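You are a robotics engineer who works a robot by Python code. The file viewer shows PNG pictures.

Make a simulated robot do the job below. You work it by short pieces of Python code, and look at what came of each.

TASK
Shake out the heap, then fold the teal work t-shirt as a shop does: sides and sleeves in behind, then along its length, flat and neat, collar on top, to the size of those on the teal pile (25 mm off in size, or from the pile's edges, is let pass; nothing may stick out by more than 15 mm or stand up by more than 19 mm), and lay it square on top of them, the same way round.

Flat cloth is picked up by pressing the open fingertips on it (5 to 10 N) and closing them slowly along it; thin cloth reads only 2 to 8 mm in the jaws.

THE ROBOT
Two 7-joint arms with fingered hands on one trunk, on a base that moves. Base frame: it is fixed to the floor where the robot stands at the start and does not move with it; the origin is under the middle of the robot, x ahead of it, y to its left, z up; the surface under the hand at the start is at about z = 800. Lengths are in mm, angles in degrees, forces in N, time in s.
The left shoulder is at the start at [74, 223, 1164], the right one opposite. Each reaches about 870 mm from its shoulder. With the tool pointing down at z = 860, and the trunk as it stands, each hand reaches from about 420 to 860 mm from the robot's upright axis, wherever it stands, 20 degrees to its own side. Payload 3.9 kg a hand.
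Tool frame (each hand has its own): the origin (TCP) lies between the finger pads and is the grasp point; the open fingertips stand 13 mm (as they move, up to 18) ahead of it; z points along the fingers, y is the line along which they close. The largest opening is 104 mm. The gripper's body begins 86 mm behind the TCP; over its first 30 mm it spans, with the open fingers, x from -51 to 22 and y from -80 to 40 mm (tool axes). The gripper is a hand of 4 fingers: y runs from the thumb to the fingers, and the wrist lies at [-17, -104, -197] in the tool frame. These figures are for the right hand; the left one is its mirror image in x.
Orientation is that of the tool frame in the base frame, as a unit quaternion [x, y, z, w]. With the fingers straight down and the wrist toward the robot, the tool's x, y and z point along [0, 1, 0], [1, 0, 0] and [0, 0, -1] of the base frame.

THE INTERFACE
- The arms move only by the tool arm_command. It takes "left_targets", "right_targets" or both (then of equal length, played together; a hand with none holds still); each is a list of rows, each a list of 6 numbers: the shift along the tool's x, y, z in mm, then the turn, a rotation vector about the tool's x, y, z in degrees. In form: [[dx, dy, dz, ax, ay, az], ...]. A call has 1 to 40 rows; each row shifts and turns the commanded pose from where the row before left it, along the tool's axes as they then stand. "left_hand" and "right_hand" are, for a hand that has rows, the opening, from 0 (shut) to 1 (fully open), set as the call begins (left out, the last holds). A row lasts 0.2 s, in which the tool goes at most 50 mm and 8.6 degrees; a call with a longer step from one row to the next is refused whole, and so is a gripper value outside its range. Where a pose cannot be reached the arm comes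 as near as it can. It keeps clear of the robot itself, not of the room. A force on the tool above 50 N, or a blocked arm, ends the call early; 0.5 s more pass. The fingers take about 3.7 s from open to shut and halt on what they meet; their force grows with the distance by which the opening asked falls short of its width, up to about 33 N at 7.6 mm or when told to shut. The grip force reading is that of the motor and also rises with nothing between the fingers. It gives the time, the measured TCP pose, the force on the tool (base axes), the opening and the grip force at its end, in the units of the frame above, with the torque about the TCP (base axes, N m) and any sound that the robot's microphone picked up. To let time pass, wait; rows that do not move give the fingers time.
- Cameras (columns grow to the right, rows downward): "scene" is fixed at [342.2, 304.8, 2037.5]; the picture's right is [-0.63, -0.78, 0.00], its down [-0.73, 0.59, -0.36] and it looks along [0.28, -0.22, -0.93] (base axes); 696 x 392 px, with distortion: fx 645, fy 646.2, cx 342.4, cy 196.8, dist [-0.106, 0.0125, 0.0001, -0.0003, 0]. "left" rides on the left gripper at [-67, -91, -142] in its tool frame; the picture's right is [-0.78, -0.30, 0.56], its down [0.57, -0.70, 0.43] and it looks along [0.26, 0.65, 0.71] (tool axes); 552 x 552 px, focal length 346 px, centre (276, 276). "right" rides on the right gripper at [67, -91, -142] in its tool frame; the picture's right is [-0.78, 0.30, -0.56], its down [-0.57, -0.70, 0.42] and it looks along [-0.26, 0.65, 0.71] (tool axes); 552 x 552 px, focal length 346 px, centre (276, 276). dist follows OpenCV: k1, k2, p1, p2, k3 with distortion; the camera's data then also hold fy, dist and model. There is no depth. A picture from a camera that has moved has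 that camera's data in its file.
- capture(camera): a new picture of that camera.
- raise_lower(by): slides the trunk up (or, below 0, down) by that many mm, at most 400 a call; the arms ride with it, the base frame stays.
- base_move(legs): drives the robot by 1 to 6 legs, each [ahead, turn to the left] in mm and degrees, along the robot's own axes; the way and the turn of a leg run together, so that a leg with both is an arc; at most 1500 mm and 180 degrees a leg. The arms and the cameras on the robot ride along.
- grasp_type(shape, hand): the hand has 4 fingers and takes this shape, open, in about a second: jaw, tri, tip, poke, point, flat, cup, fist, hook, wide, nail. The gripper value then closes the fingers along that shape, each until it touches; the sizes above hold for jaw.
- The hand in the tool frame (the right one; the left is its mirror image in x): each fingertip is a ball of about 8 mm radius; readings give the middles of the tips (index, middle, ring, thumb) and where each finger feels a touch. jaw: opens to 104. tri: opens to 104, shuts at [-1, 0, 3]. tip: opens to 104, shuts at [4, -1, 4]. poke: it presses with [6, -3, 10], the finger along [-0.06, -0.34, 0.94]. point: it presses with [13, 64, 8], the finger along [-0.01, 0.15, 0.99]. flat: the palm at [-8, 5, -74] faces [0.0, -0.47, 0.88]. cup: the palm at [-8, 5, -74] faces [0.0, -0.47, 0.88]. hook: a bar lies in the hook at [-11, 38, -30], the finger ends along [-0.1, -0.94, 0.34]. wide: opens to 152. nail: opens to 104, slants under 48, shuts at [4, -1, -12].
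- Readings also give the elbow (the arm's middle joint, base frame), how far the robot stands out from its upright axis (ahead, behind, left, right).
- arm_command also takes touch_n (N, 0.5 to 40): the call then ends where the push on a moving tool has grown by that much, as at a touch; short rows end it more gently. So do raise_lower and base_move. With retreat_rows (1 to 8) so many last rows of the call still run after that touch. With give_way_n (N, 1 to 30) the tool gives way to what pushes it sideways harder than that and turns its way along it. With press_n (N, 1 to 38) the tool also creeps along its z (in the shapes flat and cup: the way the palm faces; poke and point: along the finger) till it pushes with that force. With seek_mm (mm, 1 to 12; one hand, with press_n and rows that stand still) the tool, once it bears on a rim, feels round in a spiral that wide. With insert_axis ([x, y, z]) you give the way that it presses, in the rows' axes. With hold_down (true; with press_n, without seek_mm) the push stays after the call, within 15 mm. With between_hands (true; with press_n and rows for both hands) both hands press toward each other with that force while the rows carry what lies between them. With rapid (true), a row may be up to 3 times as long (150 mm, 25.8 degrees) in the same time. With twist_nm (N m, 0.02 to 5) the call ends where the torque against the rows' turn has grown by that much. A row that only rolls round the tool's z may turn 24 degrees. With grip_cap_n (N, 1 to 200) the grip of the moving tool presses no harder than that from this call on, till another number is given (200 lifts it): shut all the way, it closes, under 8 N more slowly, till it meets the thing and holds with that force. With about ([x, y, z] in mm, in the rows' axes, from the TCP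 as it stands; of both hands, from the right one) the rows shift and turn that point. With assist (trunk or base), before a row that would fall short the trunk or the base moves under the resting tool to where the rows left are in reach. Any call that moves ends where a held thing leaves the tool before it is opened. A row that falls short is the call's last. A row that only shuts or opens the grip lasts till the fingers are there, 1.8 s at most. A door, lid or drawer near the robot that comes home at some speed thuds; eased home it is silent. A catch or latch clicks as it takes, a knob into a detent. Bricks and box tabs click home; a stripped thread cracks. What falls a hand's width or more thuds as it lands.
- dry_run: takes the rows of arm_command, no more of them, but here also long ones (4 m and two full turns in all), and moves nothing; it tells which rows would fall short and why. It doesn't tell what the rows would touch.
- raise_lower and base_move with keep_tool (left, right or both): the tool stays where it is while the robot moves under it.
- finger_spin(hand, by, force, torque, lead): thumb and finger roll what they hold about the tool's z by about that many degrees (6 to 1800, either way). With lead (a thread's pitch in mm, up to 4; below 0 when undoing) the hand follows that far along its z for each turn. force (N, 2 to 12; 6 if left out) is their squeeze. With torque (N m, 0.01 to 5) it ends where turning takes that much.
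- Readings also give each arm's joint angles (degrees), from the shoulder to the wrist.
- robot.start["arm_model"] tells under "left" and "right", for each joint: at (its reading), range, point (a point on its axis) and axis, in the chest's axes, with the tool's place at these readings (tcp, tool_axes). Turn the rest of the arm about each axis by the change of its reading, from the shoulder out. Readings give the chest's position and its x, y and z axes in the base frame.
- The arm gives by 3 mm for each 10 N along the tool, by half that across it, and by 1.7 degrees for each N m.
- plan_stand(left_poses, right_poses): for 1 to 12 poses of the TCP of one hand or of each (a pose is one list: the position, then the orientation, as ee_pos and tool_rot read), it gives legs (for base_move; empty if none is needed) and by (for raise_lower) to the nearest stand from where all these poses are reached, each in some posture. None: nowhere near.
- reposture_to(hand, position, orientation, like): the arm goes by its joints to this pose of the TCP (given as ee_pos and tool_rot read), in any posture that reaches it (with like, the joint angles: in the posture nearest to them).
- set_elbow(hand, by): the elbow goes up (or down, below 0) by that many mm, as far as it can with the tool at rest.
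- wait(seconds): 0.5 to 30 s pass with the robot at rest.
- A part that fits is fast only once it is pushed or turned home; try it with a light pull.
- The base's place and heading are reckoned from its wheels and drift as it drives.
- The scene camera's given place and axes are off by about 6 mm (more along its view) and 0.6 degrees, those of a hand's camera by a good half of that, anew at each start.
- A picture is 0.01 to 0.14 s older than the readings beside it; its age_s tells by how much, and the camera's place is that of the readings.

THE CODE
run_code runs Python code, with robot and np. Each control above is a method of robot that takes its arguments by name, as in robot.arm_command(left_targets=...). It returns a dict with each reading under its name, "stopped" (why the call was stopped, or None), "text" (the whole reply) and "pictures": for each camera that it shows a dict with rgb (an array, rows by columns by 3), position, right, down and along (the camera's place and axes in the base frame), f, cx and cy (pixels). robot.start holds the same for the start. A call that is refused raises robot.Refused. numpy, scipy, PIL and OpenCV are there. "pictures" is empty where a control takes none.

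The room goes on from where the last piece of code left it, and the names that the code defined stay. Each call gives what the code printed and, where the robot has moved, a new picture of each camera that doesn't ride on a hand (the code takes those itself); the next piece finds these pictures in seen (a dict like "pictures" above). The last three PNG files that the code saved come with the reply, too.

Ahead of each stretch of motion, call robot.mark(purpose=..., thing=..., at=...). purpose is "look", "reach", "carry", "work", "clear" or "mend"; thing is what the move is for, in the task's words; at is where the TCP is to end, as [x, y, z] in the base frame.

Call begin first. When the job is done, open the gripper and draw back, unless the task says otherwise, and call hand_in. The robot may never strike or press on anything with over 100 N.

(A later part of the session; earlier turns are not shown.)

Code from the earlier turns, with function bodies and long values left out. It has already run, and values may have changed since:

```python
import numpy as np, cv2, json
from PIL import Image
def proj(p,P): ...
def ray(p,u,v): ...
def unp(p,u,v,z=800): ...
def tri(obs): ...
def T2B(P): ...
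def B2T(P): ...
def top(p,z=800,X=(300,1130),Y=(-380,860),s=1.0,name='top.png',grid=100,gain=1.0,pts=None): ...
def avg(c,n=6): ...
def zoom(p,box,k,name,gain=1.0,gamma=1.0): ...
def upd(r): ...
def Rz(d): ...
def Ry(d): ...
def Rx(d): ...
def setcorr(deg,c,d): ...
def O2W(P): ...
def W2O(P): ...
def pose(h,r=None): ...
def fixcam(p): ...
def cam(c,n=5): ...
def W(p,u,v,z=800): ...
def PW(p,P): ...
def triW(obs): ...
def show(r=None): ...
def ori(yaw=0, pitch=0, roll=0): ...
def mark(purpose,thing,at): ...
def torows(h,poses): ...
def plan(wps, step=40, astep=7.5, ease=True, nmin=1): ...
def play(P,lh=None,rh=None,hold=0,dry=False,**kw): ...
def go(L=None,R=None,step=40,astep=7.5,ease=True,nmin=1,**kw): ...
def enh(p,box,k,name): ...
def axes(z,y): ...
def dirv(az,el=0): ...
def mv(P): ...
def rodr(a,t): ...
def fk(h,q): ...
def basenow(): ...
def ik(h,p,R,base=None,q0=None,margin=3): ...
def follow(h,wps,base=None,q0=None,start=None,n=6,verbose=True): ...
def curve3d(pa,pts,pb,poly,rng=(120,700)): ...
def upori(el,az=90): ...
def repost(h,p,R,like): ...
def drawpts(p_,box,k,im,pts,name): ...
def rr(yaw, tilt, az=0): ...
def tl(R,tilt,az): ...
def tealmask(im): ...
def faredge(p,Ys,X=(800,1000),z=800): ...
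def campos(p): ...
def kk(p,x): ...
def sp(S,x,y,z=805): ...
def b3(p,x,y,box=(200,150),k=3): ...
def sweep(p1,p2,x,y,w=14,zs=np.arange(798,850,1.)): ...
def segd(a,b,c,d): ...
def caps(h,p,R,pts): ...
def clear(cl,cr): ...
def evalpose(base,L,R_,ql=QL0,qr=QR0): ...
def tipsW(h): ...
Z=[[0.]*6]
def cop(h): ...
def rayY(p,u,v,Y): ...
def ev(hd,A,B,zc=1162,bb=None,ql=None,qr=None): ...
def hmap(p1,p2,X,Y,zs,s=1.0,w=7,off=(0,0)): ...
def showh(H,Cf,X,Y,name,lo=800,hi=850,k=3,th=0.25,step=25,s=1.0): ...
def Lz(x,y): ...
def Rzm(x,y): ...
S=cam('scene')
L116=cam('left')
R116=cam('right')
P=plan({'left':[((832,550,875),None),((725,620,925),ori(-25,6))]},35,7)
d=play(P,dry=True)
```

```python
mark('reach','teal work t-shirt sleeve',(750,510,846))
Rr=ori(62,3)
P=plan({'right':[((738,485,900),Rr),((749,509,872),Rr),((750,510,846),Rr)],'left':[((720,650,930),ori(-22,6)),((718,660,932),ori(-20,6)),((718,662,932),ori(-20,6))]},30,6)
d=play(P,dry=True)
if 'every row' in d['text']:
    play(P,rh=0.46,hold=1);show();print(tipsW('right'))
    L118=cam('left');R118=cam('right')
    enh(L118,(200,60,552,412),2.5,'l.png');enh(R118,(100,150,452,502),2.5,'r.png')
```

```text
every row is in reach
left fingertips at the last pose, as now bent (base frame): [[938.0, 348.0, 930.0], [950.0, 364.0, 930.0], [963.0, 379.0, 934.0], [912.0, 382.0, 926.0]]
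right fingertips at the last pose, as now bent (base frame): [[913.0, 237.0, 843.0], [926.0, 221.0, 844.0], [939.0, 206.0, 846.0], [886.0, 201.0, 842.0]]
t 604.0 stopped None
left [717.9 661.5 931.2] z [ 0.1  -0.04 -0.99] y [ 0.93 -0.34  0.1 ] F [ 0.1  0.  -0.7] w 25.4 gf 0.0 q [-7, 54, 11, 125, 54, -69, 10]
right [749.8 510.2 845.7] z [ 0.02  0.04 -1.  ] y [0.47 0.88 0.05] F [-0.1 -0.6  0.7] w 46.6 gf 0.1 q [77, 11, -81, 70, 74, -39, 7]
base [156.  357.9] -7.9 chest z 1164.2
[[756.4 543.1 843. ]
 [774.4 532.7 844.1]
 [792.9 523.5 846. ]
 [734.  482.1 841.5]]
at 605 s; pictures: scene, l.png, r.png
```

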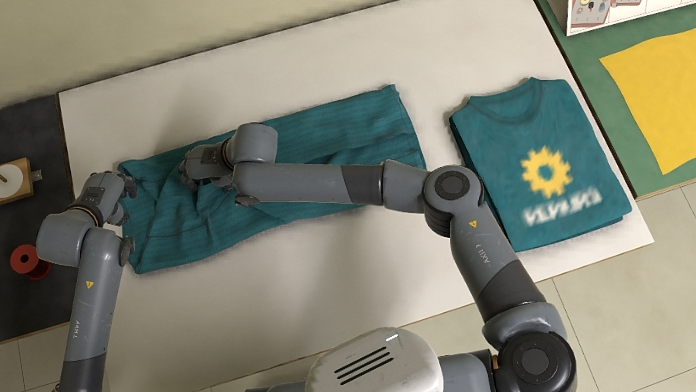

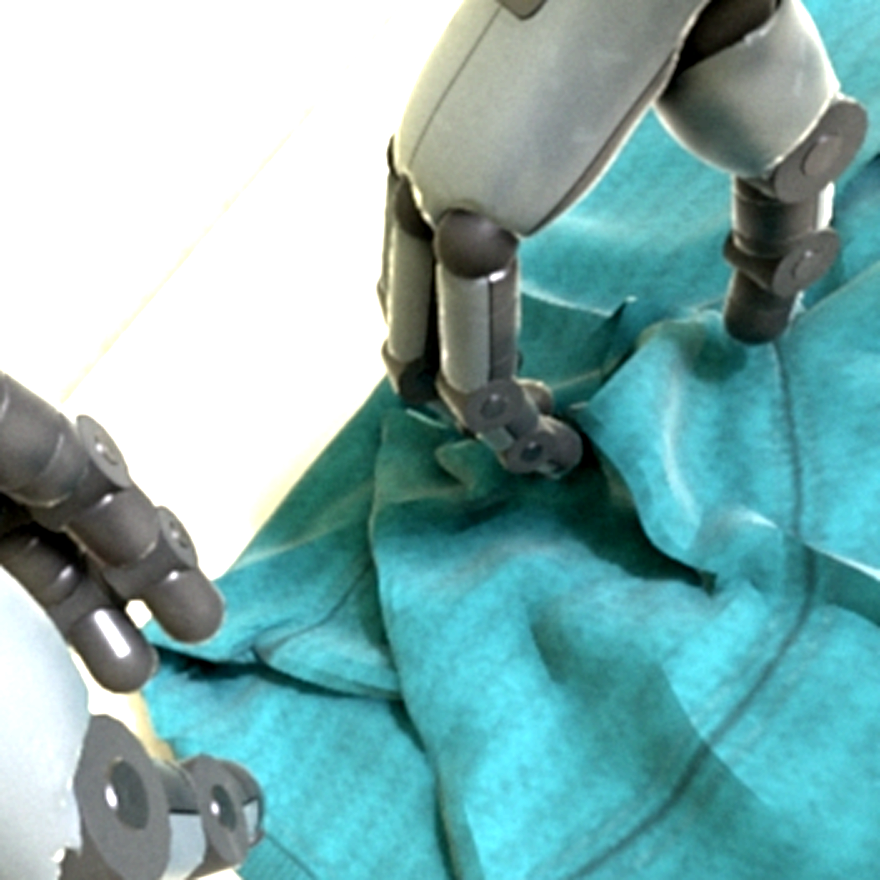

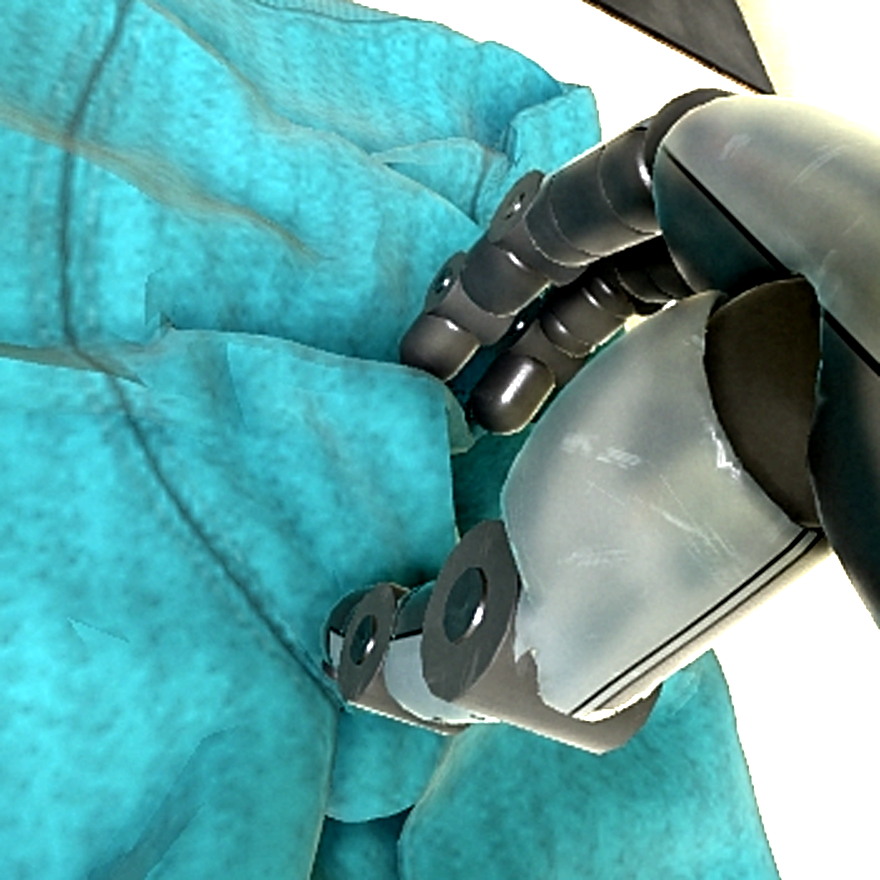

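```python
mark('work','teal work t-shirt sleeve',(745,478,840))
r=upd(robot.arm_command(right_targets=[[0,-1.2,0,0,0,0]]*8+Z*1,right_hand=0));show();print(r['right_fingertips'] if 'right_fingertips' in r else [k for k in r if 'tip' in k])
go(R=[((744,474,842),None)],step=12,hold=1);show()
L119=cam('left');R119=cam('right')
enh(L119,(200,60,552,412),2.5,'l.png');enh(R119,(100,150,452,502),2.5,'r.png')
```

```text
t 607.1 stopped None
left [718.  661.3 931.2] z [ 0.1  -0.04 -0.99] y [ 0.93 -0.34  0.1 ] F [-0.   0.1 -0.6] w 25.4 gf 0.1 q [-7, 54, 11, 125, 54, -69, 10]
right [745.  501.4 846. ] z [ 0.02  0.04 -1.  ] y [0.47 0.88 0.05] F [-0.2 -0.3  0.4] w 0.0 gf 0.2 q [76, 13, -81, 73, 73, -39, 8]
base [156.  357.9] -7.9 chest z 1164.2
[[6.7, 2.9, 3.8], [-11.2, 5.8, 4.4], [-28.9, 0.1, 0.5], [-0.6, -7.8, 3.3]]
t 608.7 stopped None
left [717.9 661.4 931.2] z [ 0.1  -0.04 -0.99] y [ 0.93 -0.34  0.1 ] F [-0.   0.3 -0.7] w 25.4 gf 0.0 q [-7, 54, 11, 125, 54, -69, 10]
right [744.3 474.3 842.1] z [ 0.02  0.04 -1.  ] y [0.47 0.88 0.05] F [-0.1 -0.3  0.6] w 0.0 gf 7.4 q [75, 18, -81, 78, 72, -39, 8]
base [156.  357.9] -7.9 chest z 1164.2
at 609 s; pictures: scene, l.png, r.png
```

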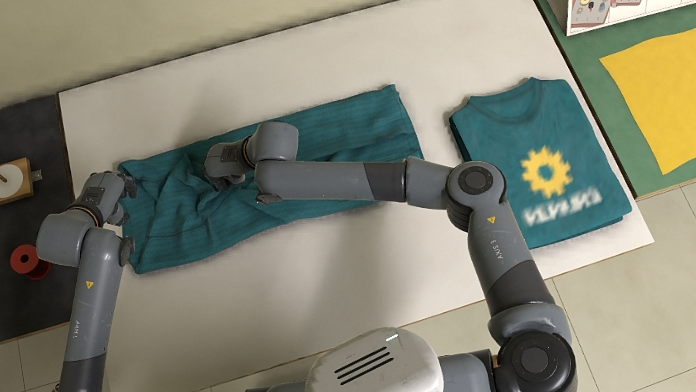

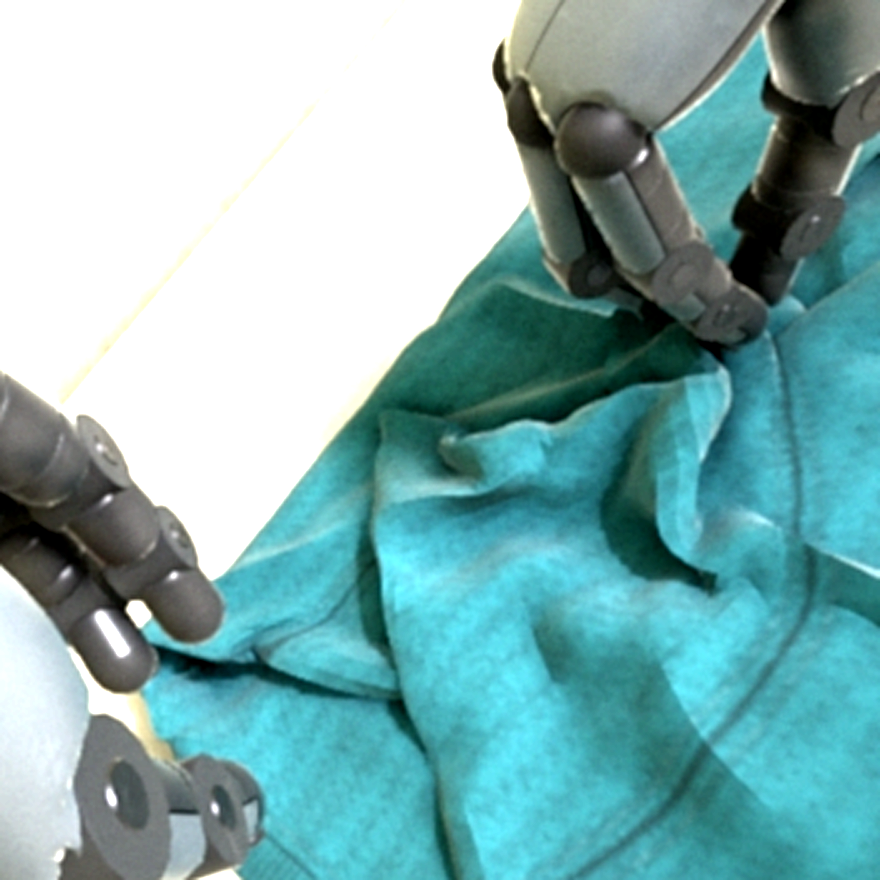

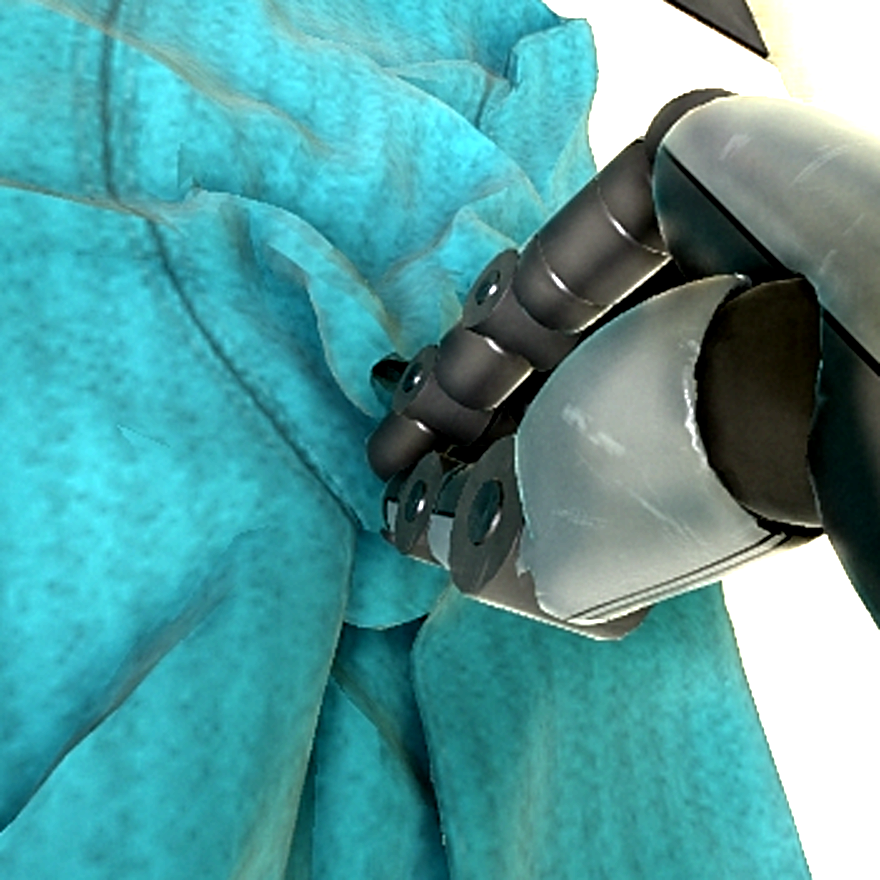

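```python
X=(640,880);Y=(420,660)
H,Cf=hmap(L119,R119,X,Y,np.arange(800,866,1.5),w=5)
showh(H,Cf,X,Y,'h.png',hi=860,step=15,k=4)
top(L119,z=835,X=X,Y=Y,s=4,grid=25,name='top.png',gain=1.5)
top(R119,z=835,X=X,Y=Y,s=4,grid=25,name='top2.png',gain=1.2)
```

```text
at 609 s; pictures: h.png, top.png, top2.png
```

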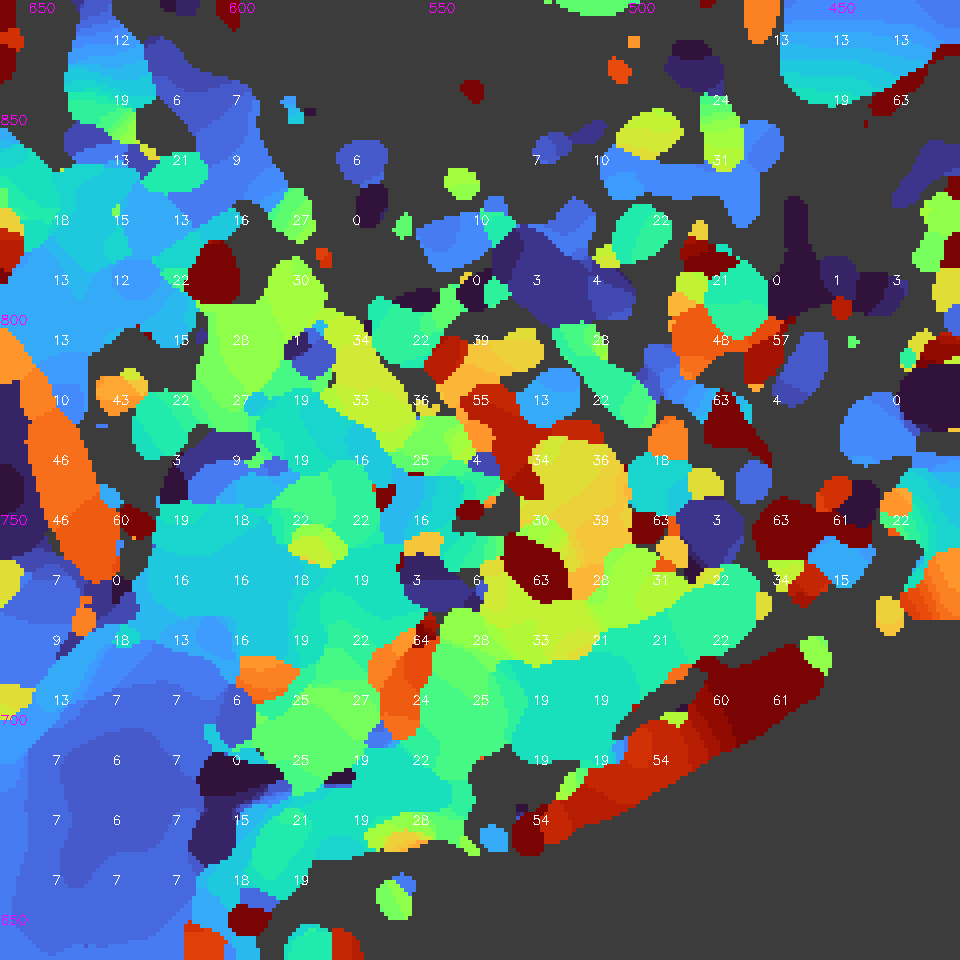

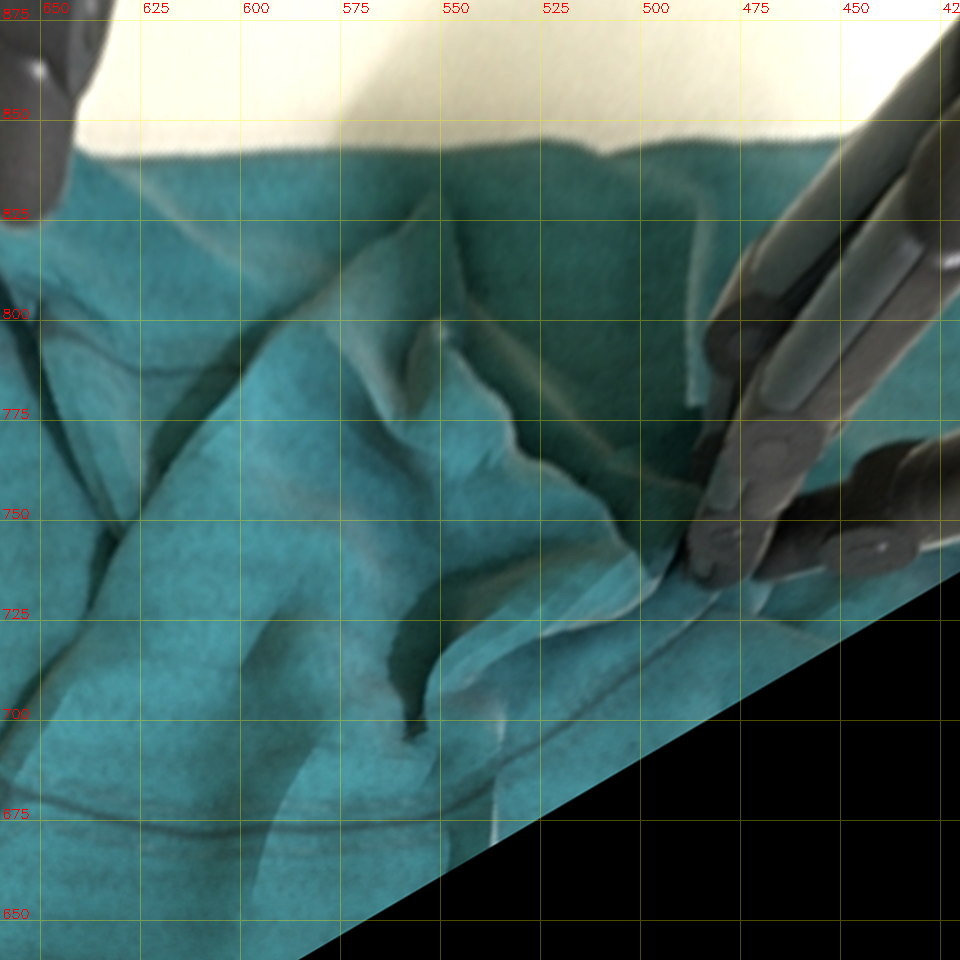

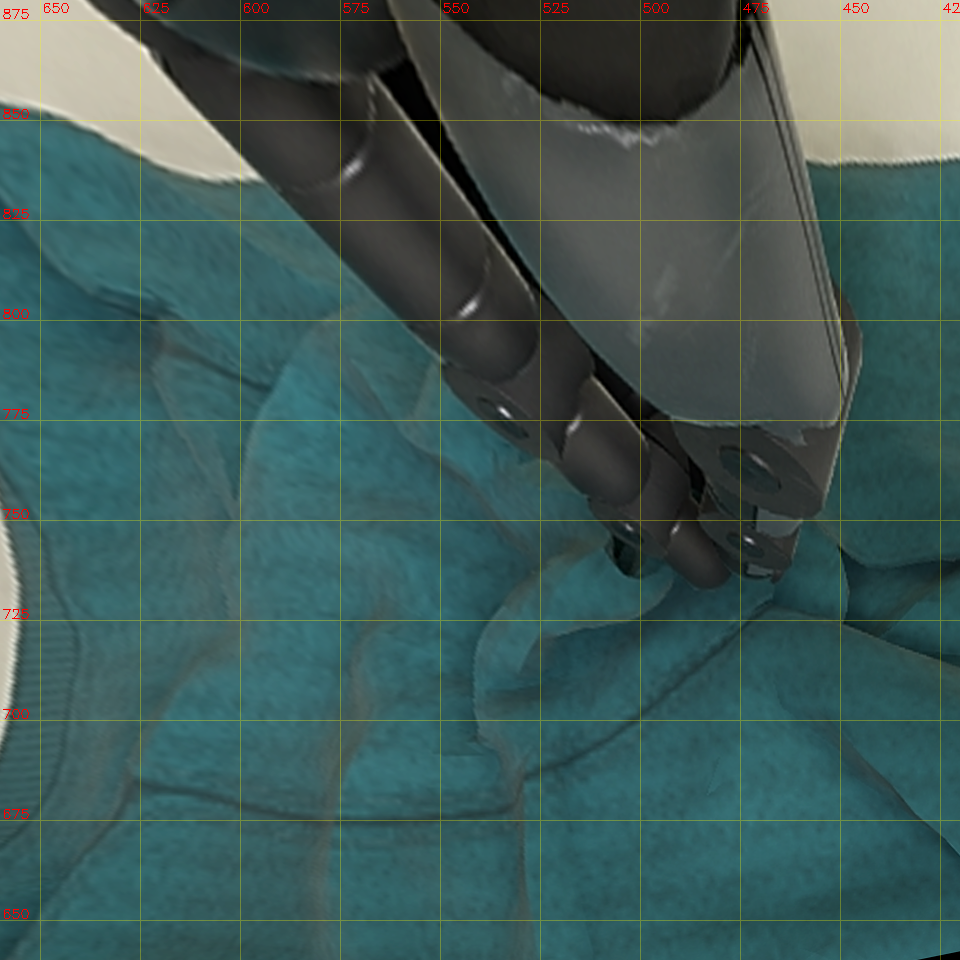

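```python
mark('work','teal work t-shirt sleeve',(690,452,822))
Rr=ori(58,1);Rl=ori(-20,2)
P=plan({'right':[((728,468,850),Rr),((708,474,846),Rr),((705,478,836),Rr)],'left':[((675,650,880),Rl),((656,644,845),Rl),((655,643,828),Rl)]},30,6)
d=play(P,dry=True)
if 'every row' in d['text']:
    play(P,hold=2);show()
    r=upd(robot.arm_command(left_targets=Z*4,press_n=8,hold_down=True));show()
    L120=cam('left');R120=cam('right')
    enh(L120,(0,0,552,552),1.6,'l.png');enh(R120,(0,0,552,552),1.6,'r.png')
```

```text
every row is in reach
left fingertips at the last pose, as now bent (base frame): [[872.0, 354.0, 825.0], [885.0, 370.0, 825.0], [898.0, 384.0, 829.0], [846.0, 388.0, 824.0]]
right fingertips at the last pose, as now bent (base frame): [[849.0, 210.0, 832.0], [859.0, 195.0, 832.0], [871.0, 180.0, 836.0], [846.0, 198.0, 834.0]]
t 611.0 stopped None
left [655.4 644.1 828.1] z [ 0.04 -0.01 -1.  ] y [ 0.94 -0.34  0.04] F [ 0.3  0.4 -0.7] w 25.4 gf 0.1 q [-20, 47, 3, 130, 40, -61, 10]
right [704.7 477.9 835.8] z [ 0.01  0.02 -1.  ] y [0.53 0.85 0.02] F [-0.4 -0.4  0.7] w 0.0 gf 3.4 q [73, 20, -84, 88, 60, -41, 25]
base [156.  357.9] -7.9 chest z 1164.5
t 612.5 stopped None
left [655.7 643.9 814.5] z [ 0.04 -0.01 -1.  ] y [ 0.94 -0.34  0.04] F [0.2 0.4 0.7] w 26.5 gf 0.0 q [-20, 46, 2, 128, 39, -60, 10]
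right [704.7 477.8 835.9] z [ 0.01  0.02 -1.  ] y [0.53 0.85 0.02] F [-0.3 -0.1  0.5] w 0.0 gf 2.6 q [73, 20, -84, 88, 60, -41, 25]
base [156.  357.9] -7.9 chest z 1164.5
at 612 s; pictures: scene, l.png, r.png
```

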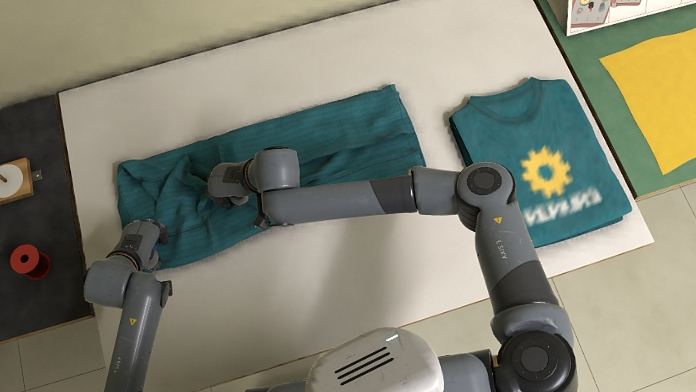

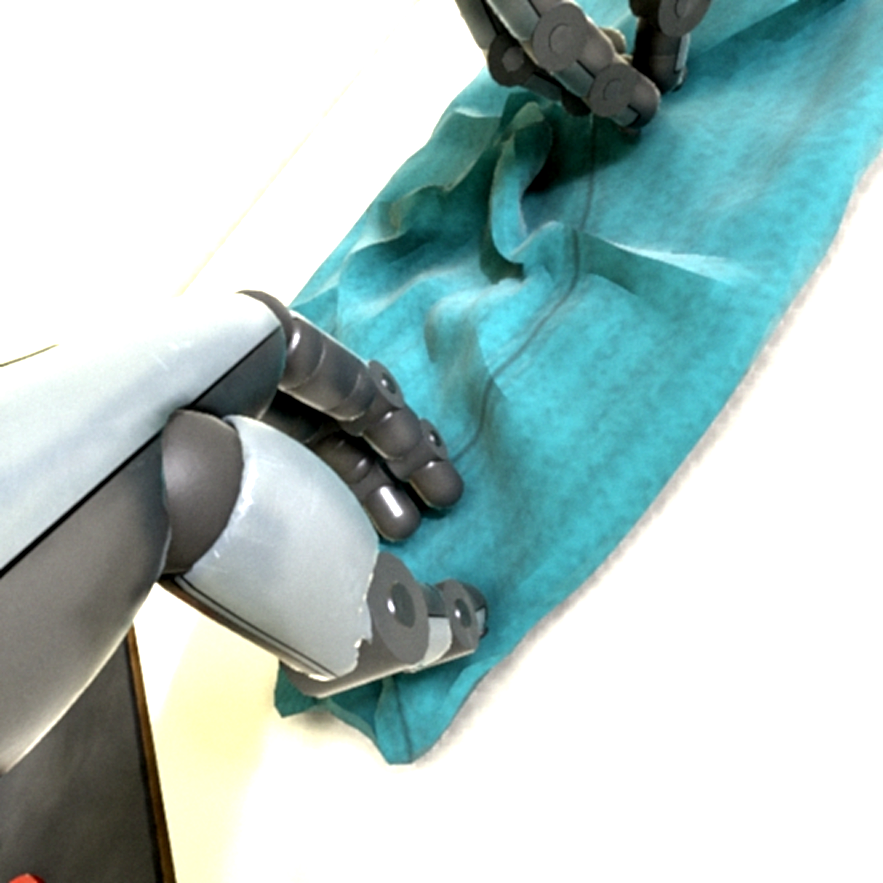

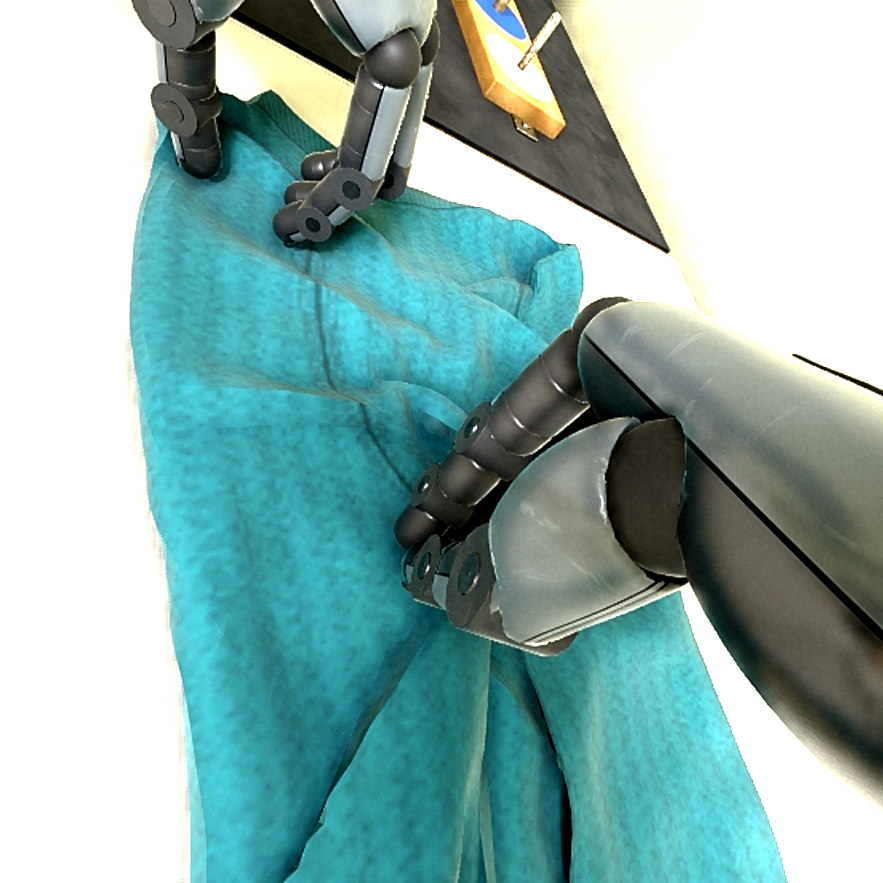

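```python
r=upd(robot.arm_command(left_targets=Z*4,press_n=8,hold_down=True));show()
r=upd(robot.arm_command(right_targets=Z*7,press_n=2.5));show()
```

```text
t 613.6 stopped None
left [656.1 643.3 813.7] z [ 0.04 -0.01 -1.  ] y [ 0.94 -0.34  0.04] F [-0.6  1.5  9.5] w 25.6 gf 0.0 q [-20, 46, 1, 128, 39, -59, 10]
right [704.1 477.4 836.2] z [ 0.01  0.02 -1.  ] y [0.53 0.85 0.02] F [-0.  -0.4  0.7] w 0.0 gf 3.3 q [73, 20, -84, 88, 60, -41, 25]
base [156.  357.9] -7.9 chest z 1164.4
t 615.6 stopped None
left [656.2 643.8 813.7] z [ 0.04 -0.01 -1.  ] y [ 0.94 -0.34  0.04] F [0.  1.5 7.9] w 26.2 gf 0.0 q [-20, 46, 1, 128, 39, -60, 10]
right [704.  477.5 829.9] z [ 0.01  0.02 -1.  ] y [0.53 0.85 0.02] F [-0.2 -0.1  0.4] w 0.0 gf 32.2 q [72, 20, -84, 87, 59, -41, 25]
base [156.  357.9] -7.9 chest z 1164.3
at 616 s; pictures: scene
```

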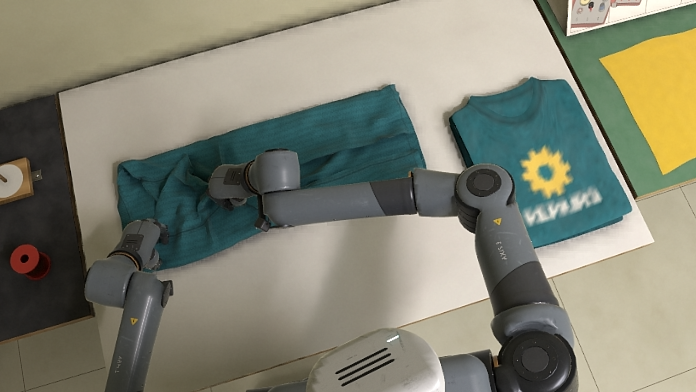

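```python
r=upd(robot.arm_command(right_targets=[[0,0,2.0,0,0,0]]*7,touch_n=1.5));show()
p,R=pose('right')
P=plan({'right':[((p[0]-17,p[1]-26,p[2]),None)]},6,6)
play(P,press_n=2.5,hold=1);show()
L121=cam('left');R121=cam('right')
enh(L121,(0,0,552,552),1.6,'l.png');enh(R121,(0,0,552,552),1.6,'r.png')
```

```text
t 620.1 stopped stopped in row 7 (right hand): the force on the tool changed by as much as was asked; the commanded pose now lies on the row's line, as far along as the tool got
left [656.4 643.8 813.5] z [ 0.04 -0.01 -1.  ] y [ 0.94 -0.34  0.04] F [0.1 1.2 8.2] w 27.3 gf 0.0 q [-20, 46, 1, 128, 39, -60, 10]
right [704.1 478.1 817.2] z [ 0.01  0.02 -1.  ] y [0.53 0.85 0.02] F [-0.6 -0.3  1.9] w 0.0 gf 32.7 q [72, 19, -85, 86, 58, -40, 25]
base [156.  357.9] -7.9 chest z 1164.3
t 622.2 stopped None
left [656.3 643.4 813.6] z [ 0.04 -0.01 -1.  ] y [ 0.94 -0.34  0.04] F [-0.6  1.4  8.8] w 25.4 gf 0.0 q [-20, 46, 1, 128, 39, -60, 10]
right [687.5 452.2 815.6] z [ 0.01  0.02 -1.  ] y [0.53 0.85 0.02] F [-0.4  0.5  1.4] w 0.0 gf 33.0 q [69, 25, -85, 93, 55, -40, 27]
base [156.  357.9] -7.9 chest z 1164.3
at 625 s; pictures: scene, l.png, r.png
```

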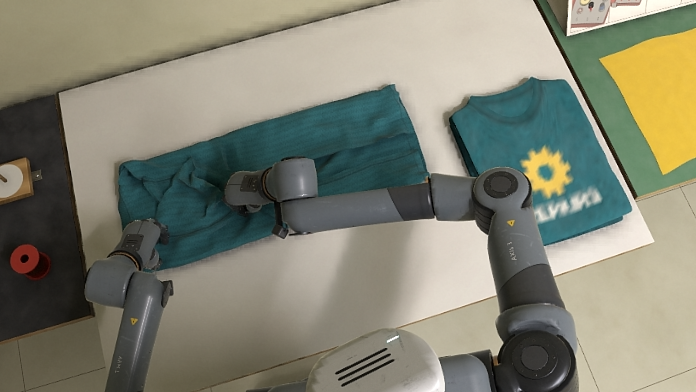

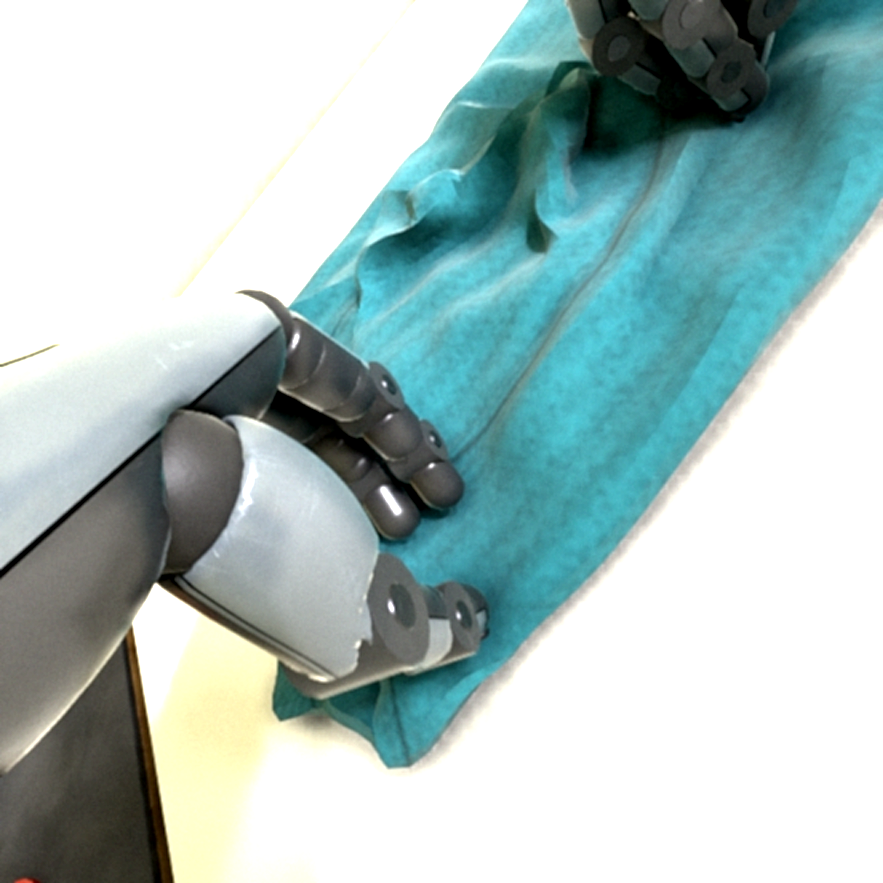

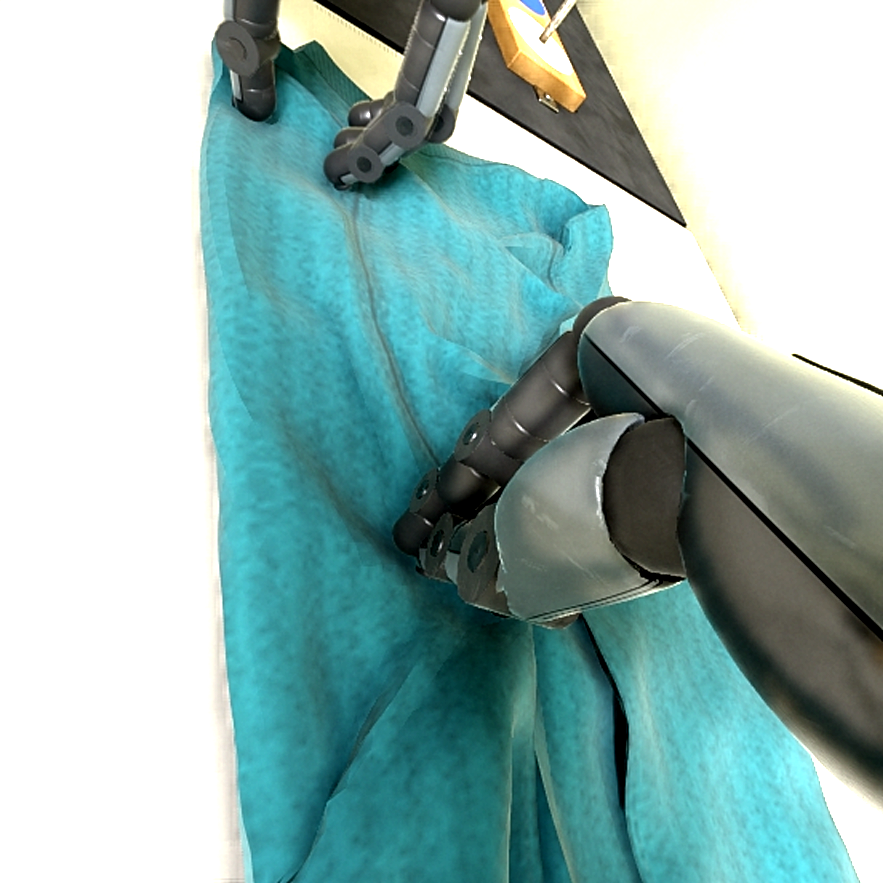

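```python
mark('clear','teal work t-shirt',(690,375,922))
P=plan({'right':[((687,450,850),None),((690,375,922),ori(38,6))],'left':[((657,643,850),None),((712,612,925),ori(-25,6))]},35,7)
d=play(P,dry=True)
if 'every row' in d['text']:
    play(P,hold=1,rh=0.3);show()
    L122=cam('left');R122=cam('right');S=cam('scene')
    X=(590,900);Y=(370,700)
    H,Cf=hmap(L122,R122,X,Y,np.arange(796,866,1.5),w=6)
    showh(H,Cf,X,Y,'h.png',hi=860,step=20)
    enh(L122,(0,0,552,552),1.6,'l.png')
    enh(R122,(0,0,552,552),1.6,'r.png')
```

```text
every row is in reach
left fingertips at the last pose, as now bent (base frame): [[912.0, 303.0, 919.0], [927.0, 317.0, 918.0], [941.0, 331.0, 922.0], [889.0, 340.0, 915.0]]
right fingertips at the last pose, as now bent (base frame): [[802.0, 118.0, 918.0], [809.0, 102.0, 917.0], [809.0, 83.0, 921.0], [802.0, 109.0, 920.0]]
t 626.9 stopped None
left [711.6 612.3 920.5] z [ 0.09 -0.05 -1.  ] y [ 0.9  -0.42  0.1 ] F [ 0.2  0.3 -0.6] w 25.2 gf 0.0 q [-5, 54, 4, 128, 52, -68, 11]
right [690.9 375.1 921.2] z [ 0.08  0.06 -0.99] y [0.78 0.62 0.1 ] F [-0.2 -0.3  0.5] w 30.4 gf 0.0 q [67, 43, -76, 115, 43, -54, 51]
base [156.  357.9] -7.9 chest z 1164.4
at 627 s; pictures: scene, h.png, l.png, r.png
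```

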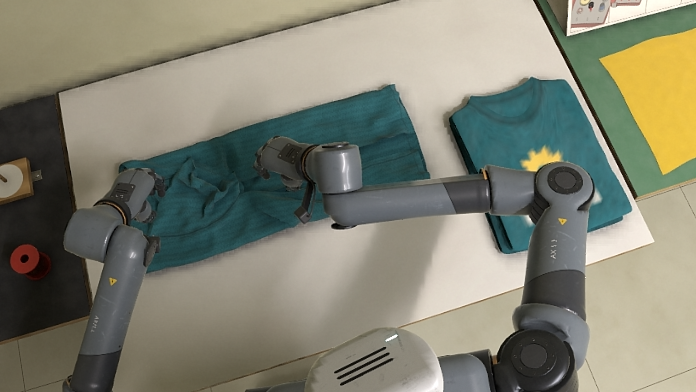

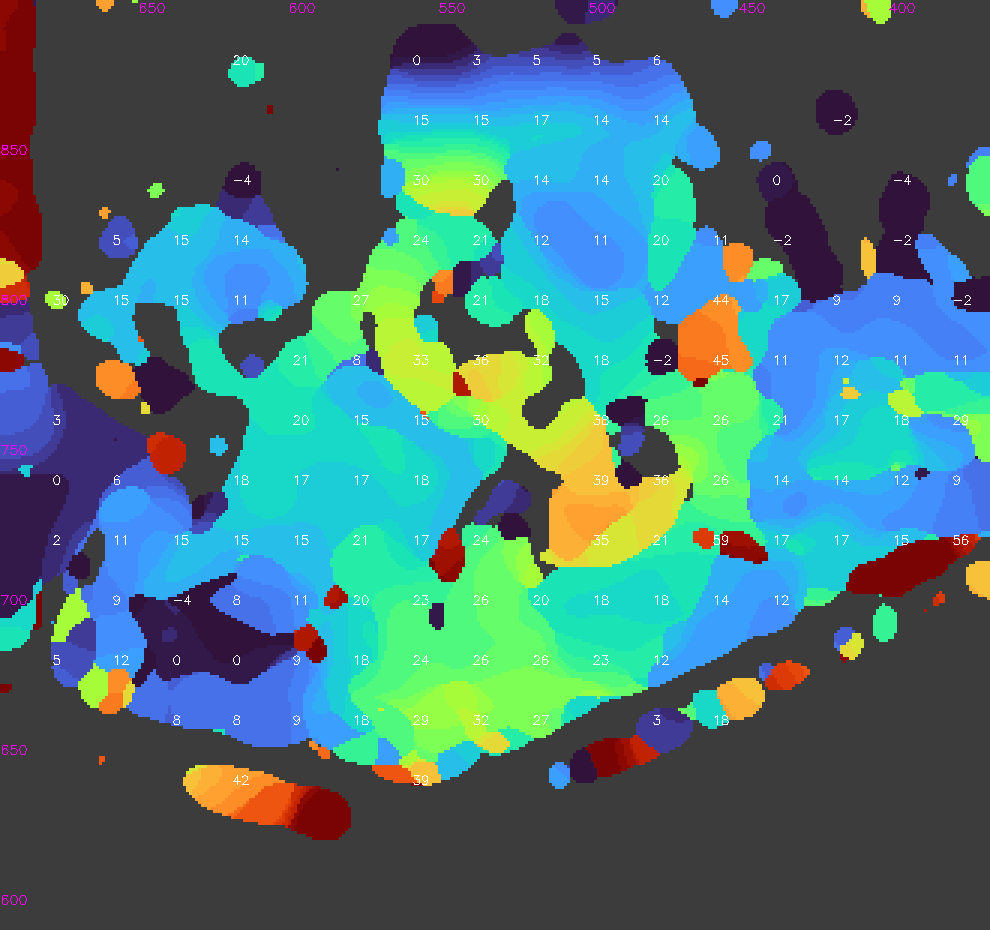

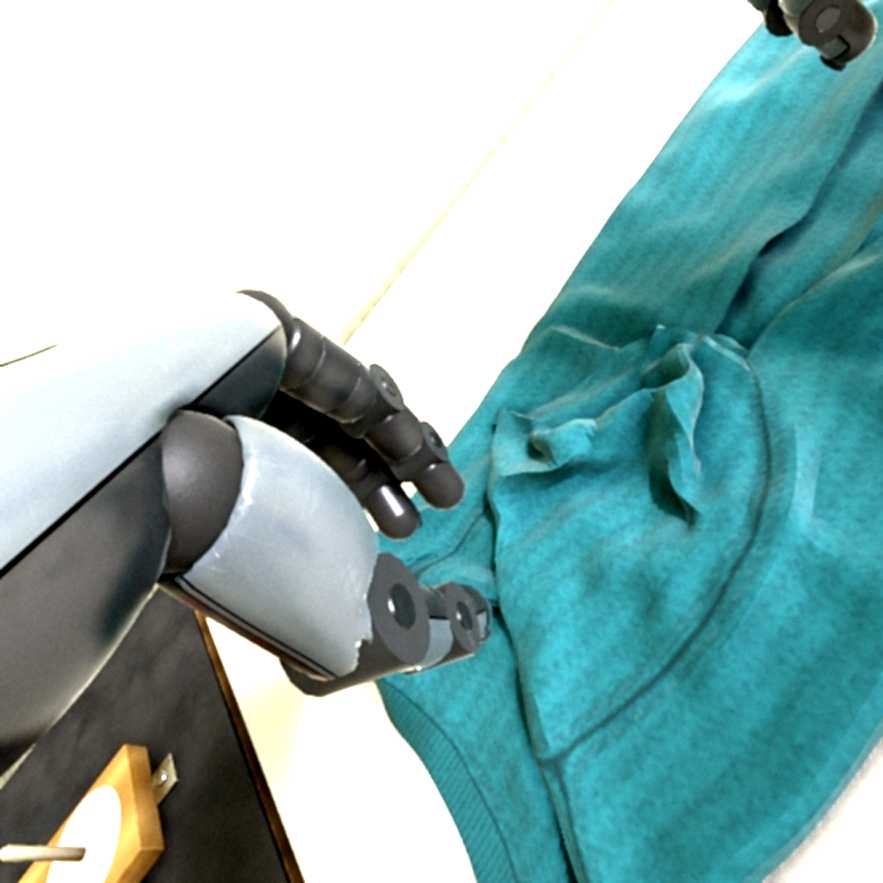

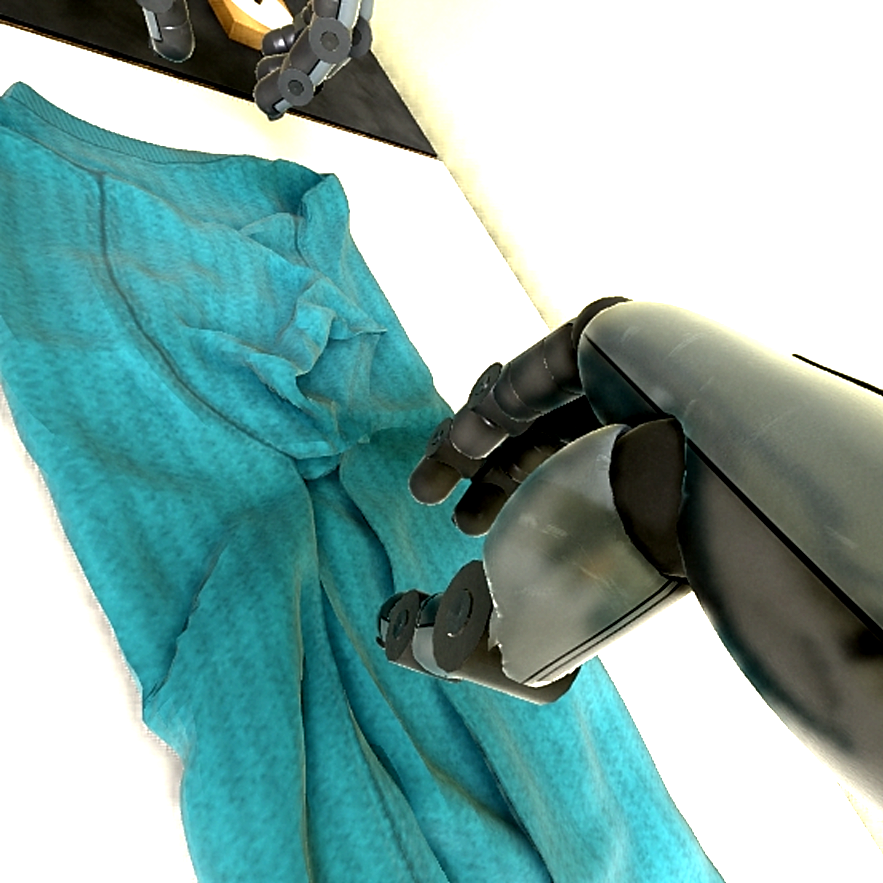

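```python
X=(680,860);Y=(410,590)
a=top(L122,z=828,X=X,Y=Y,s=4,grid=25,name=None,gain=1.6)
b_=top(R122,z=828,X=X,Y=Y,s=4,grid=25,name=None,gain=1.3)
Image.fromarray(np.hstack([a,b_])).save('top.png')
enh(L122,(280,160,500,380),4,'l.png');enh(R122,(90,140,290,340),4.4,'r.png')
```

```text
at 627 s; pictures: top.png, l.png, r.png
```

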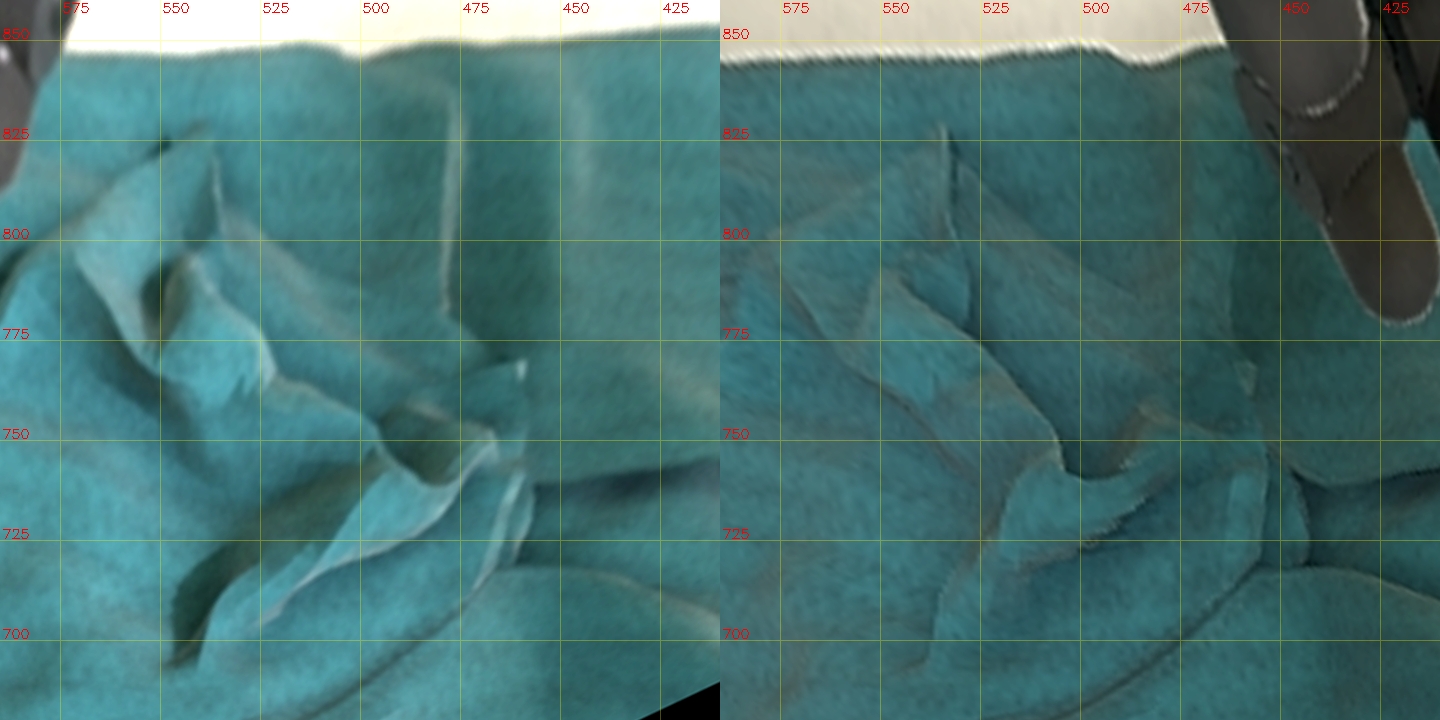

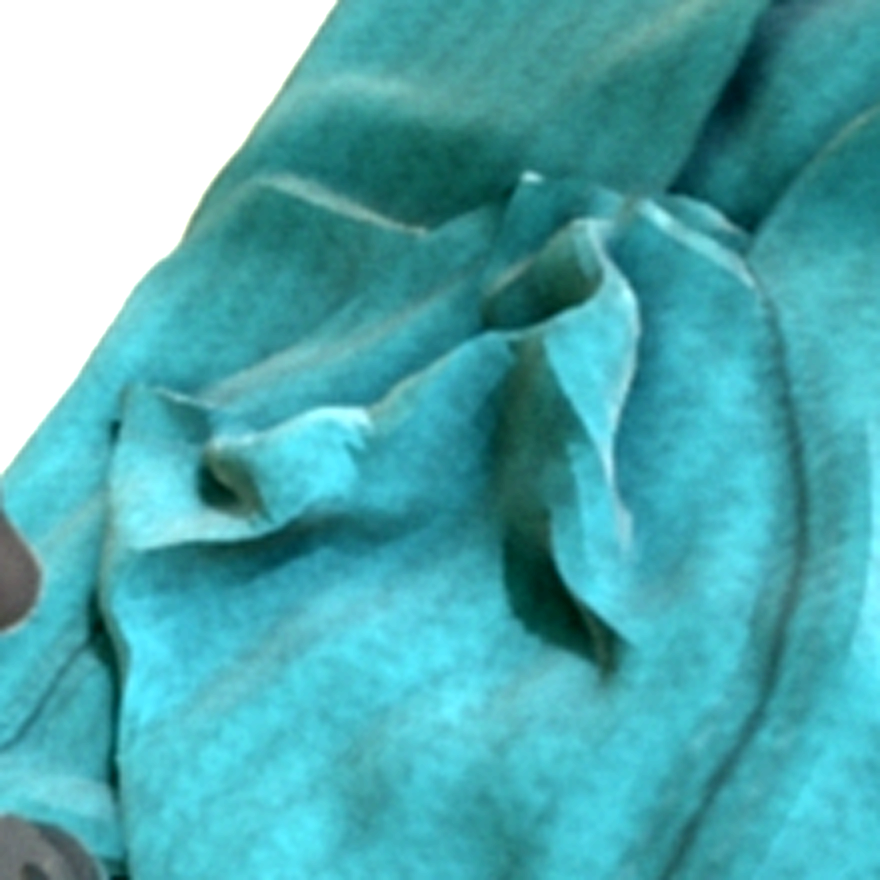

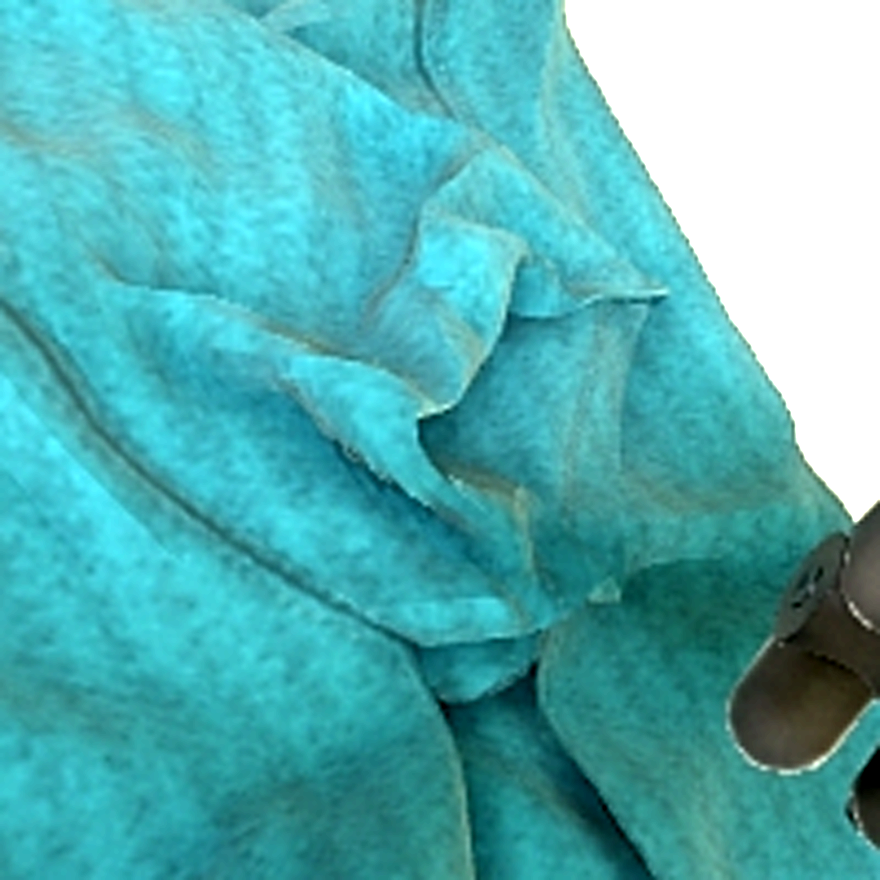

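```python
mark('reach','teal work t-shirt sleeve',(739,484,830))
Rr=ori(36,1)
P=plan({'right':[((732,465,885),Rr),((739,483,858),Rr),((739,484,830),Rr)]},30,6)
d=play(P,dry=True)
if 'every row' in d['text']:
    play(P,rh=0.33,hold=1);show();print(tipsW('right'))
    L123=cam('left');R123=cam('right')
    enh(L123,(280,120,530,370),3.5,'l.png');enh(R123,(130,190,380,440),3.5,'r.png')
```

```text
every row is in reach
right fingertips at the last pose, as now bent (base frame): [[905.0, 210.0, 827.0], [909.0, 191.0, 827.0], [914.0, 170.0, 831.0], [861.0, 189.0, 827.0]]
t 629.0 stopped None
left [711.7 612.4 920.2] z [ 0.09 -0.05 -1.  ] y [ 0.9  -0.42  0.1 ] F [-0.1  0.4 -0.7] w 25.2 gf 0.0 q [-5, 53, 4, 128, 52, -68, 11]
right [738.7 484.2 829.8] z [ 0.01  0.01 -1.  ] y [0.81 0.59 0.02] F [-0.5 -0.2  0.4] w 33.4 gf 0.0 q [71, 14, -83, 80, 43, -50, 50]
base [156.  357.9] -7.9 chest z 1164.9
[[752.9 506.3 826.4]
 [765.1 490.2 825.4]
 [777.5 473.2 830.2]
 [718.5 469.2 826.1]]
at 631 s; pictures: scene, l.png, r.png
```

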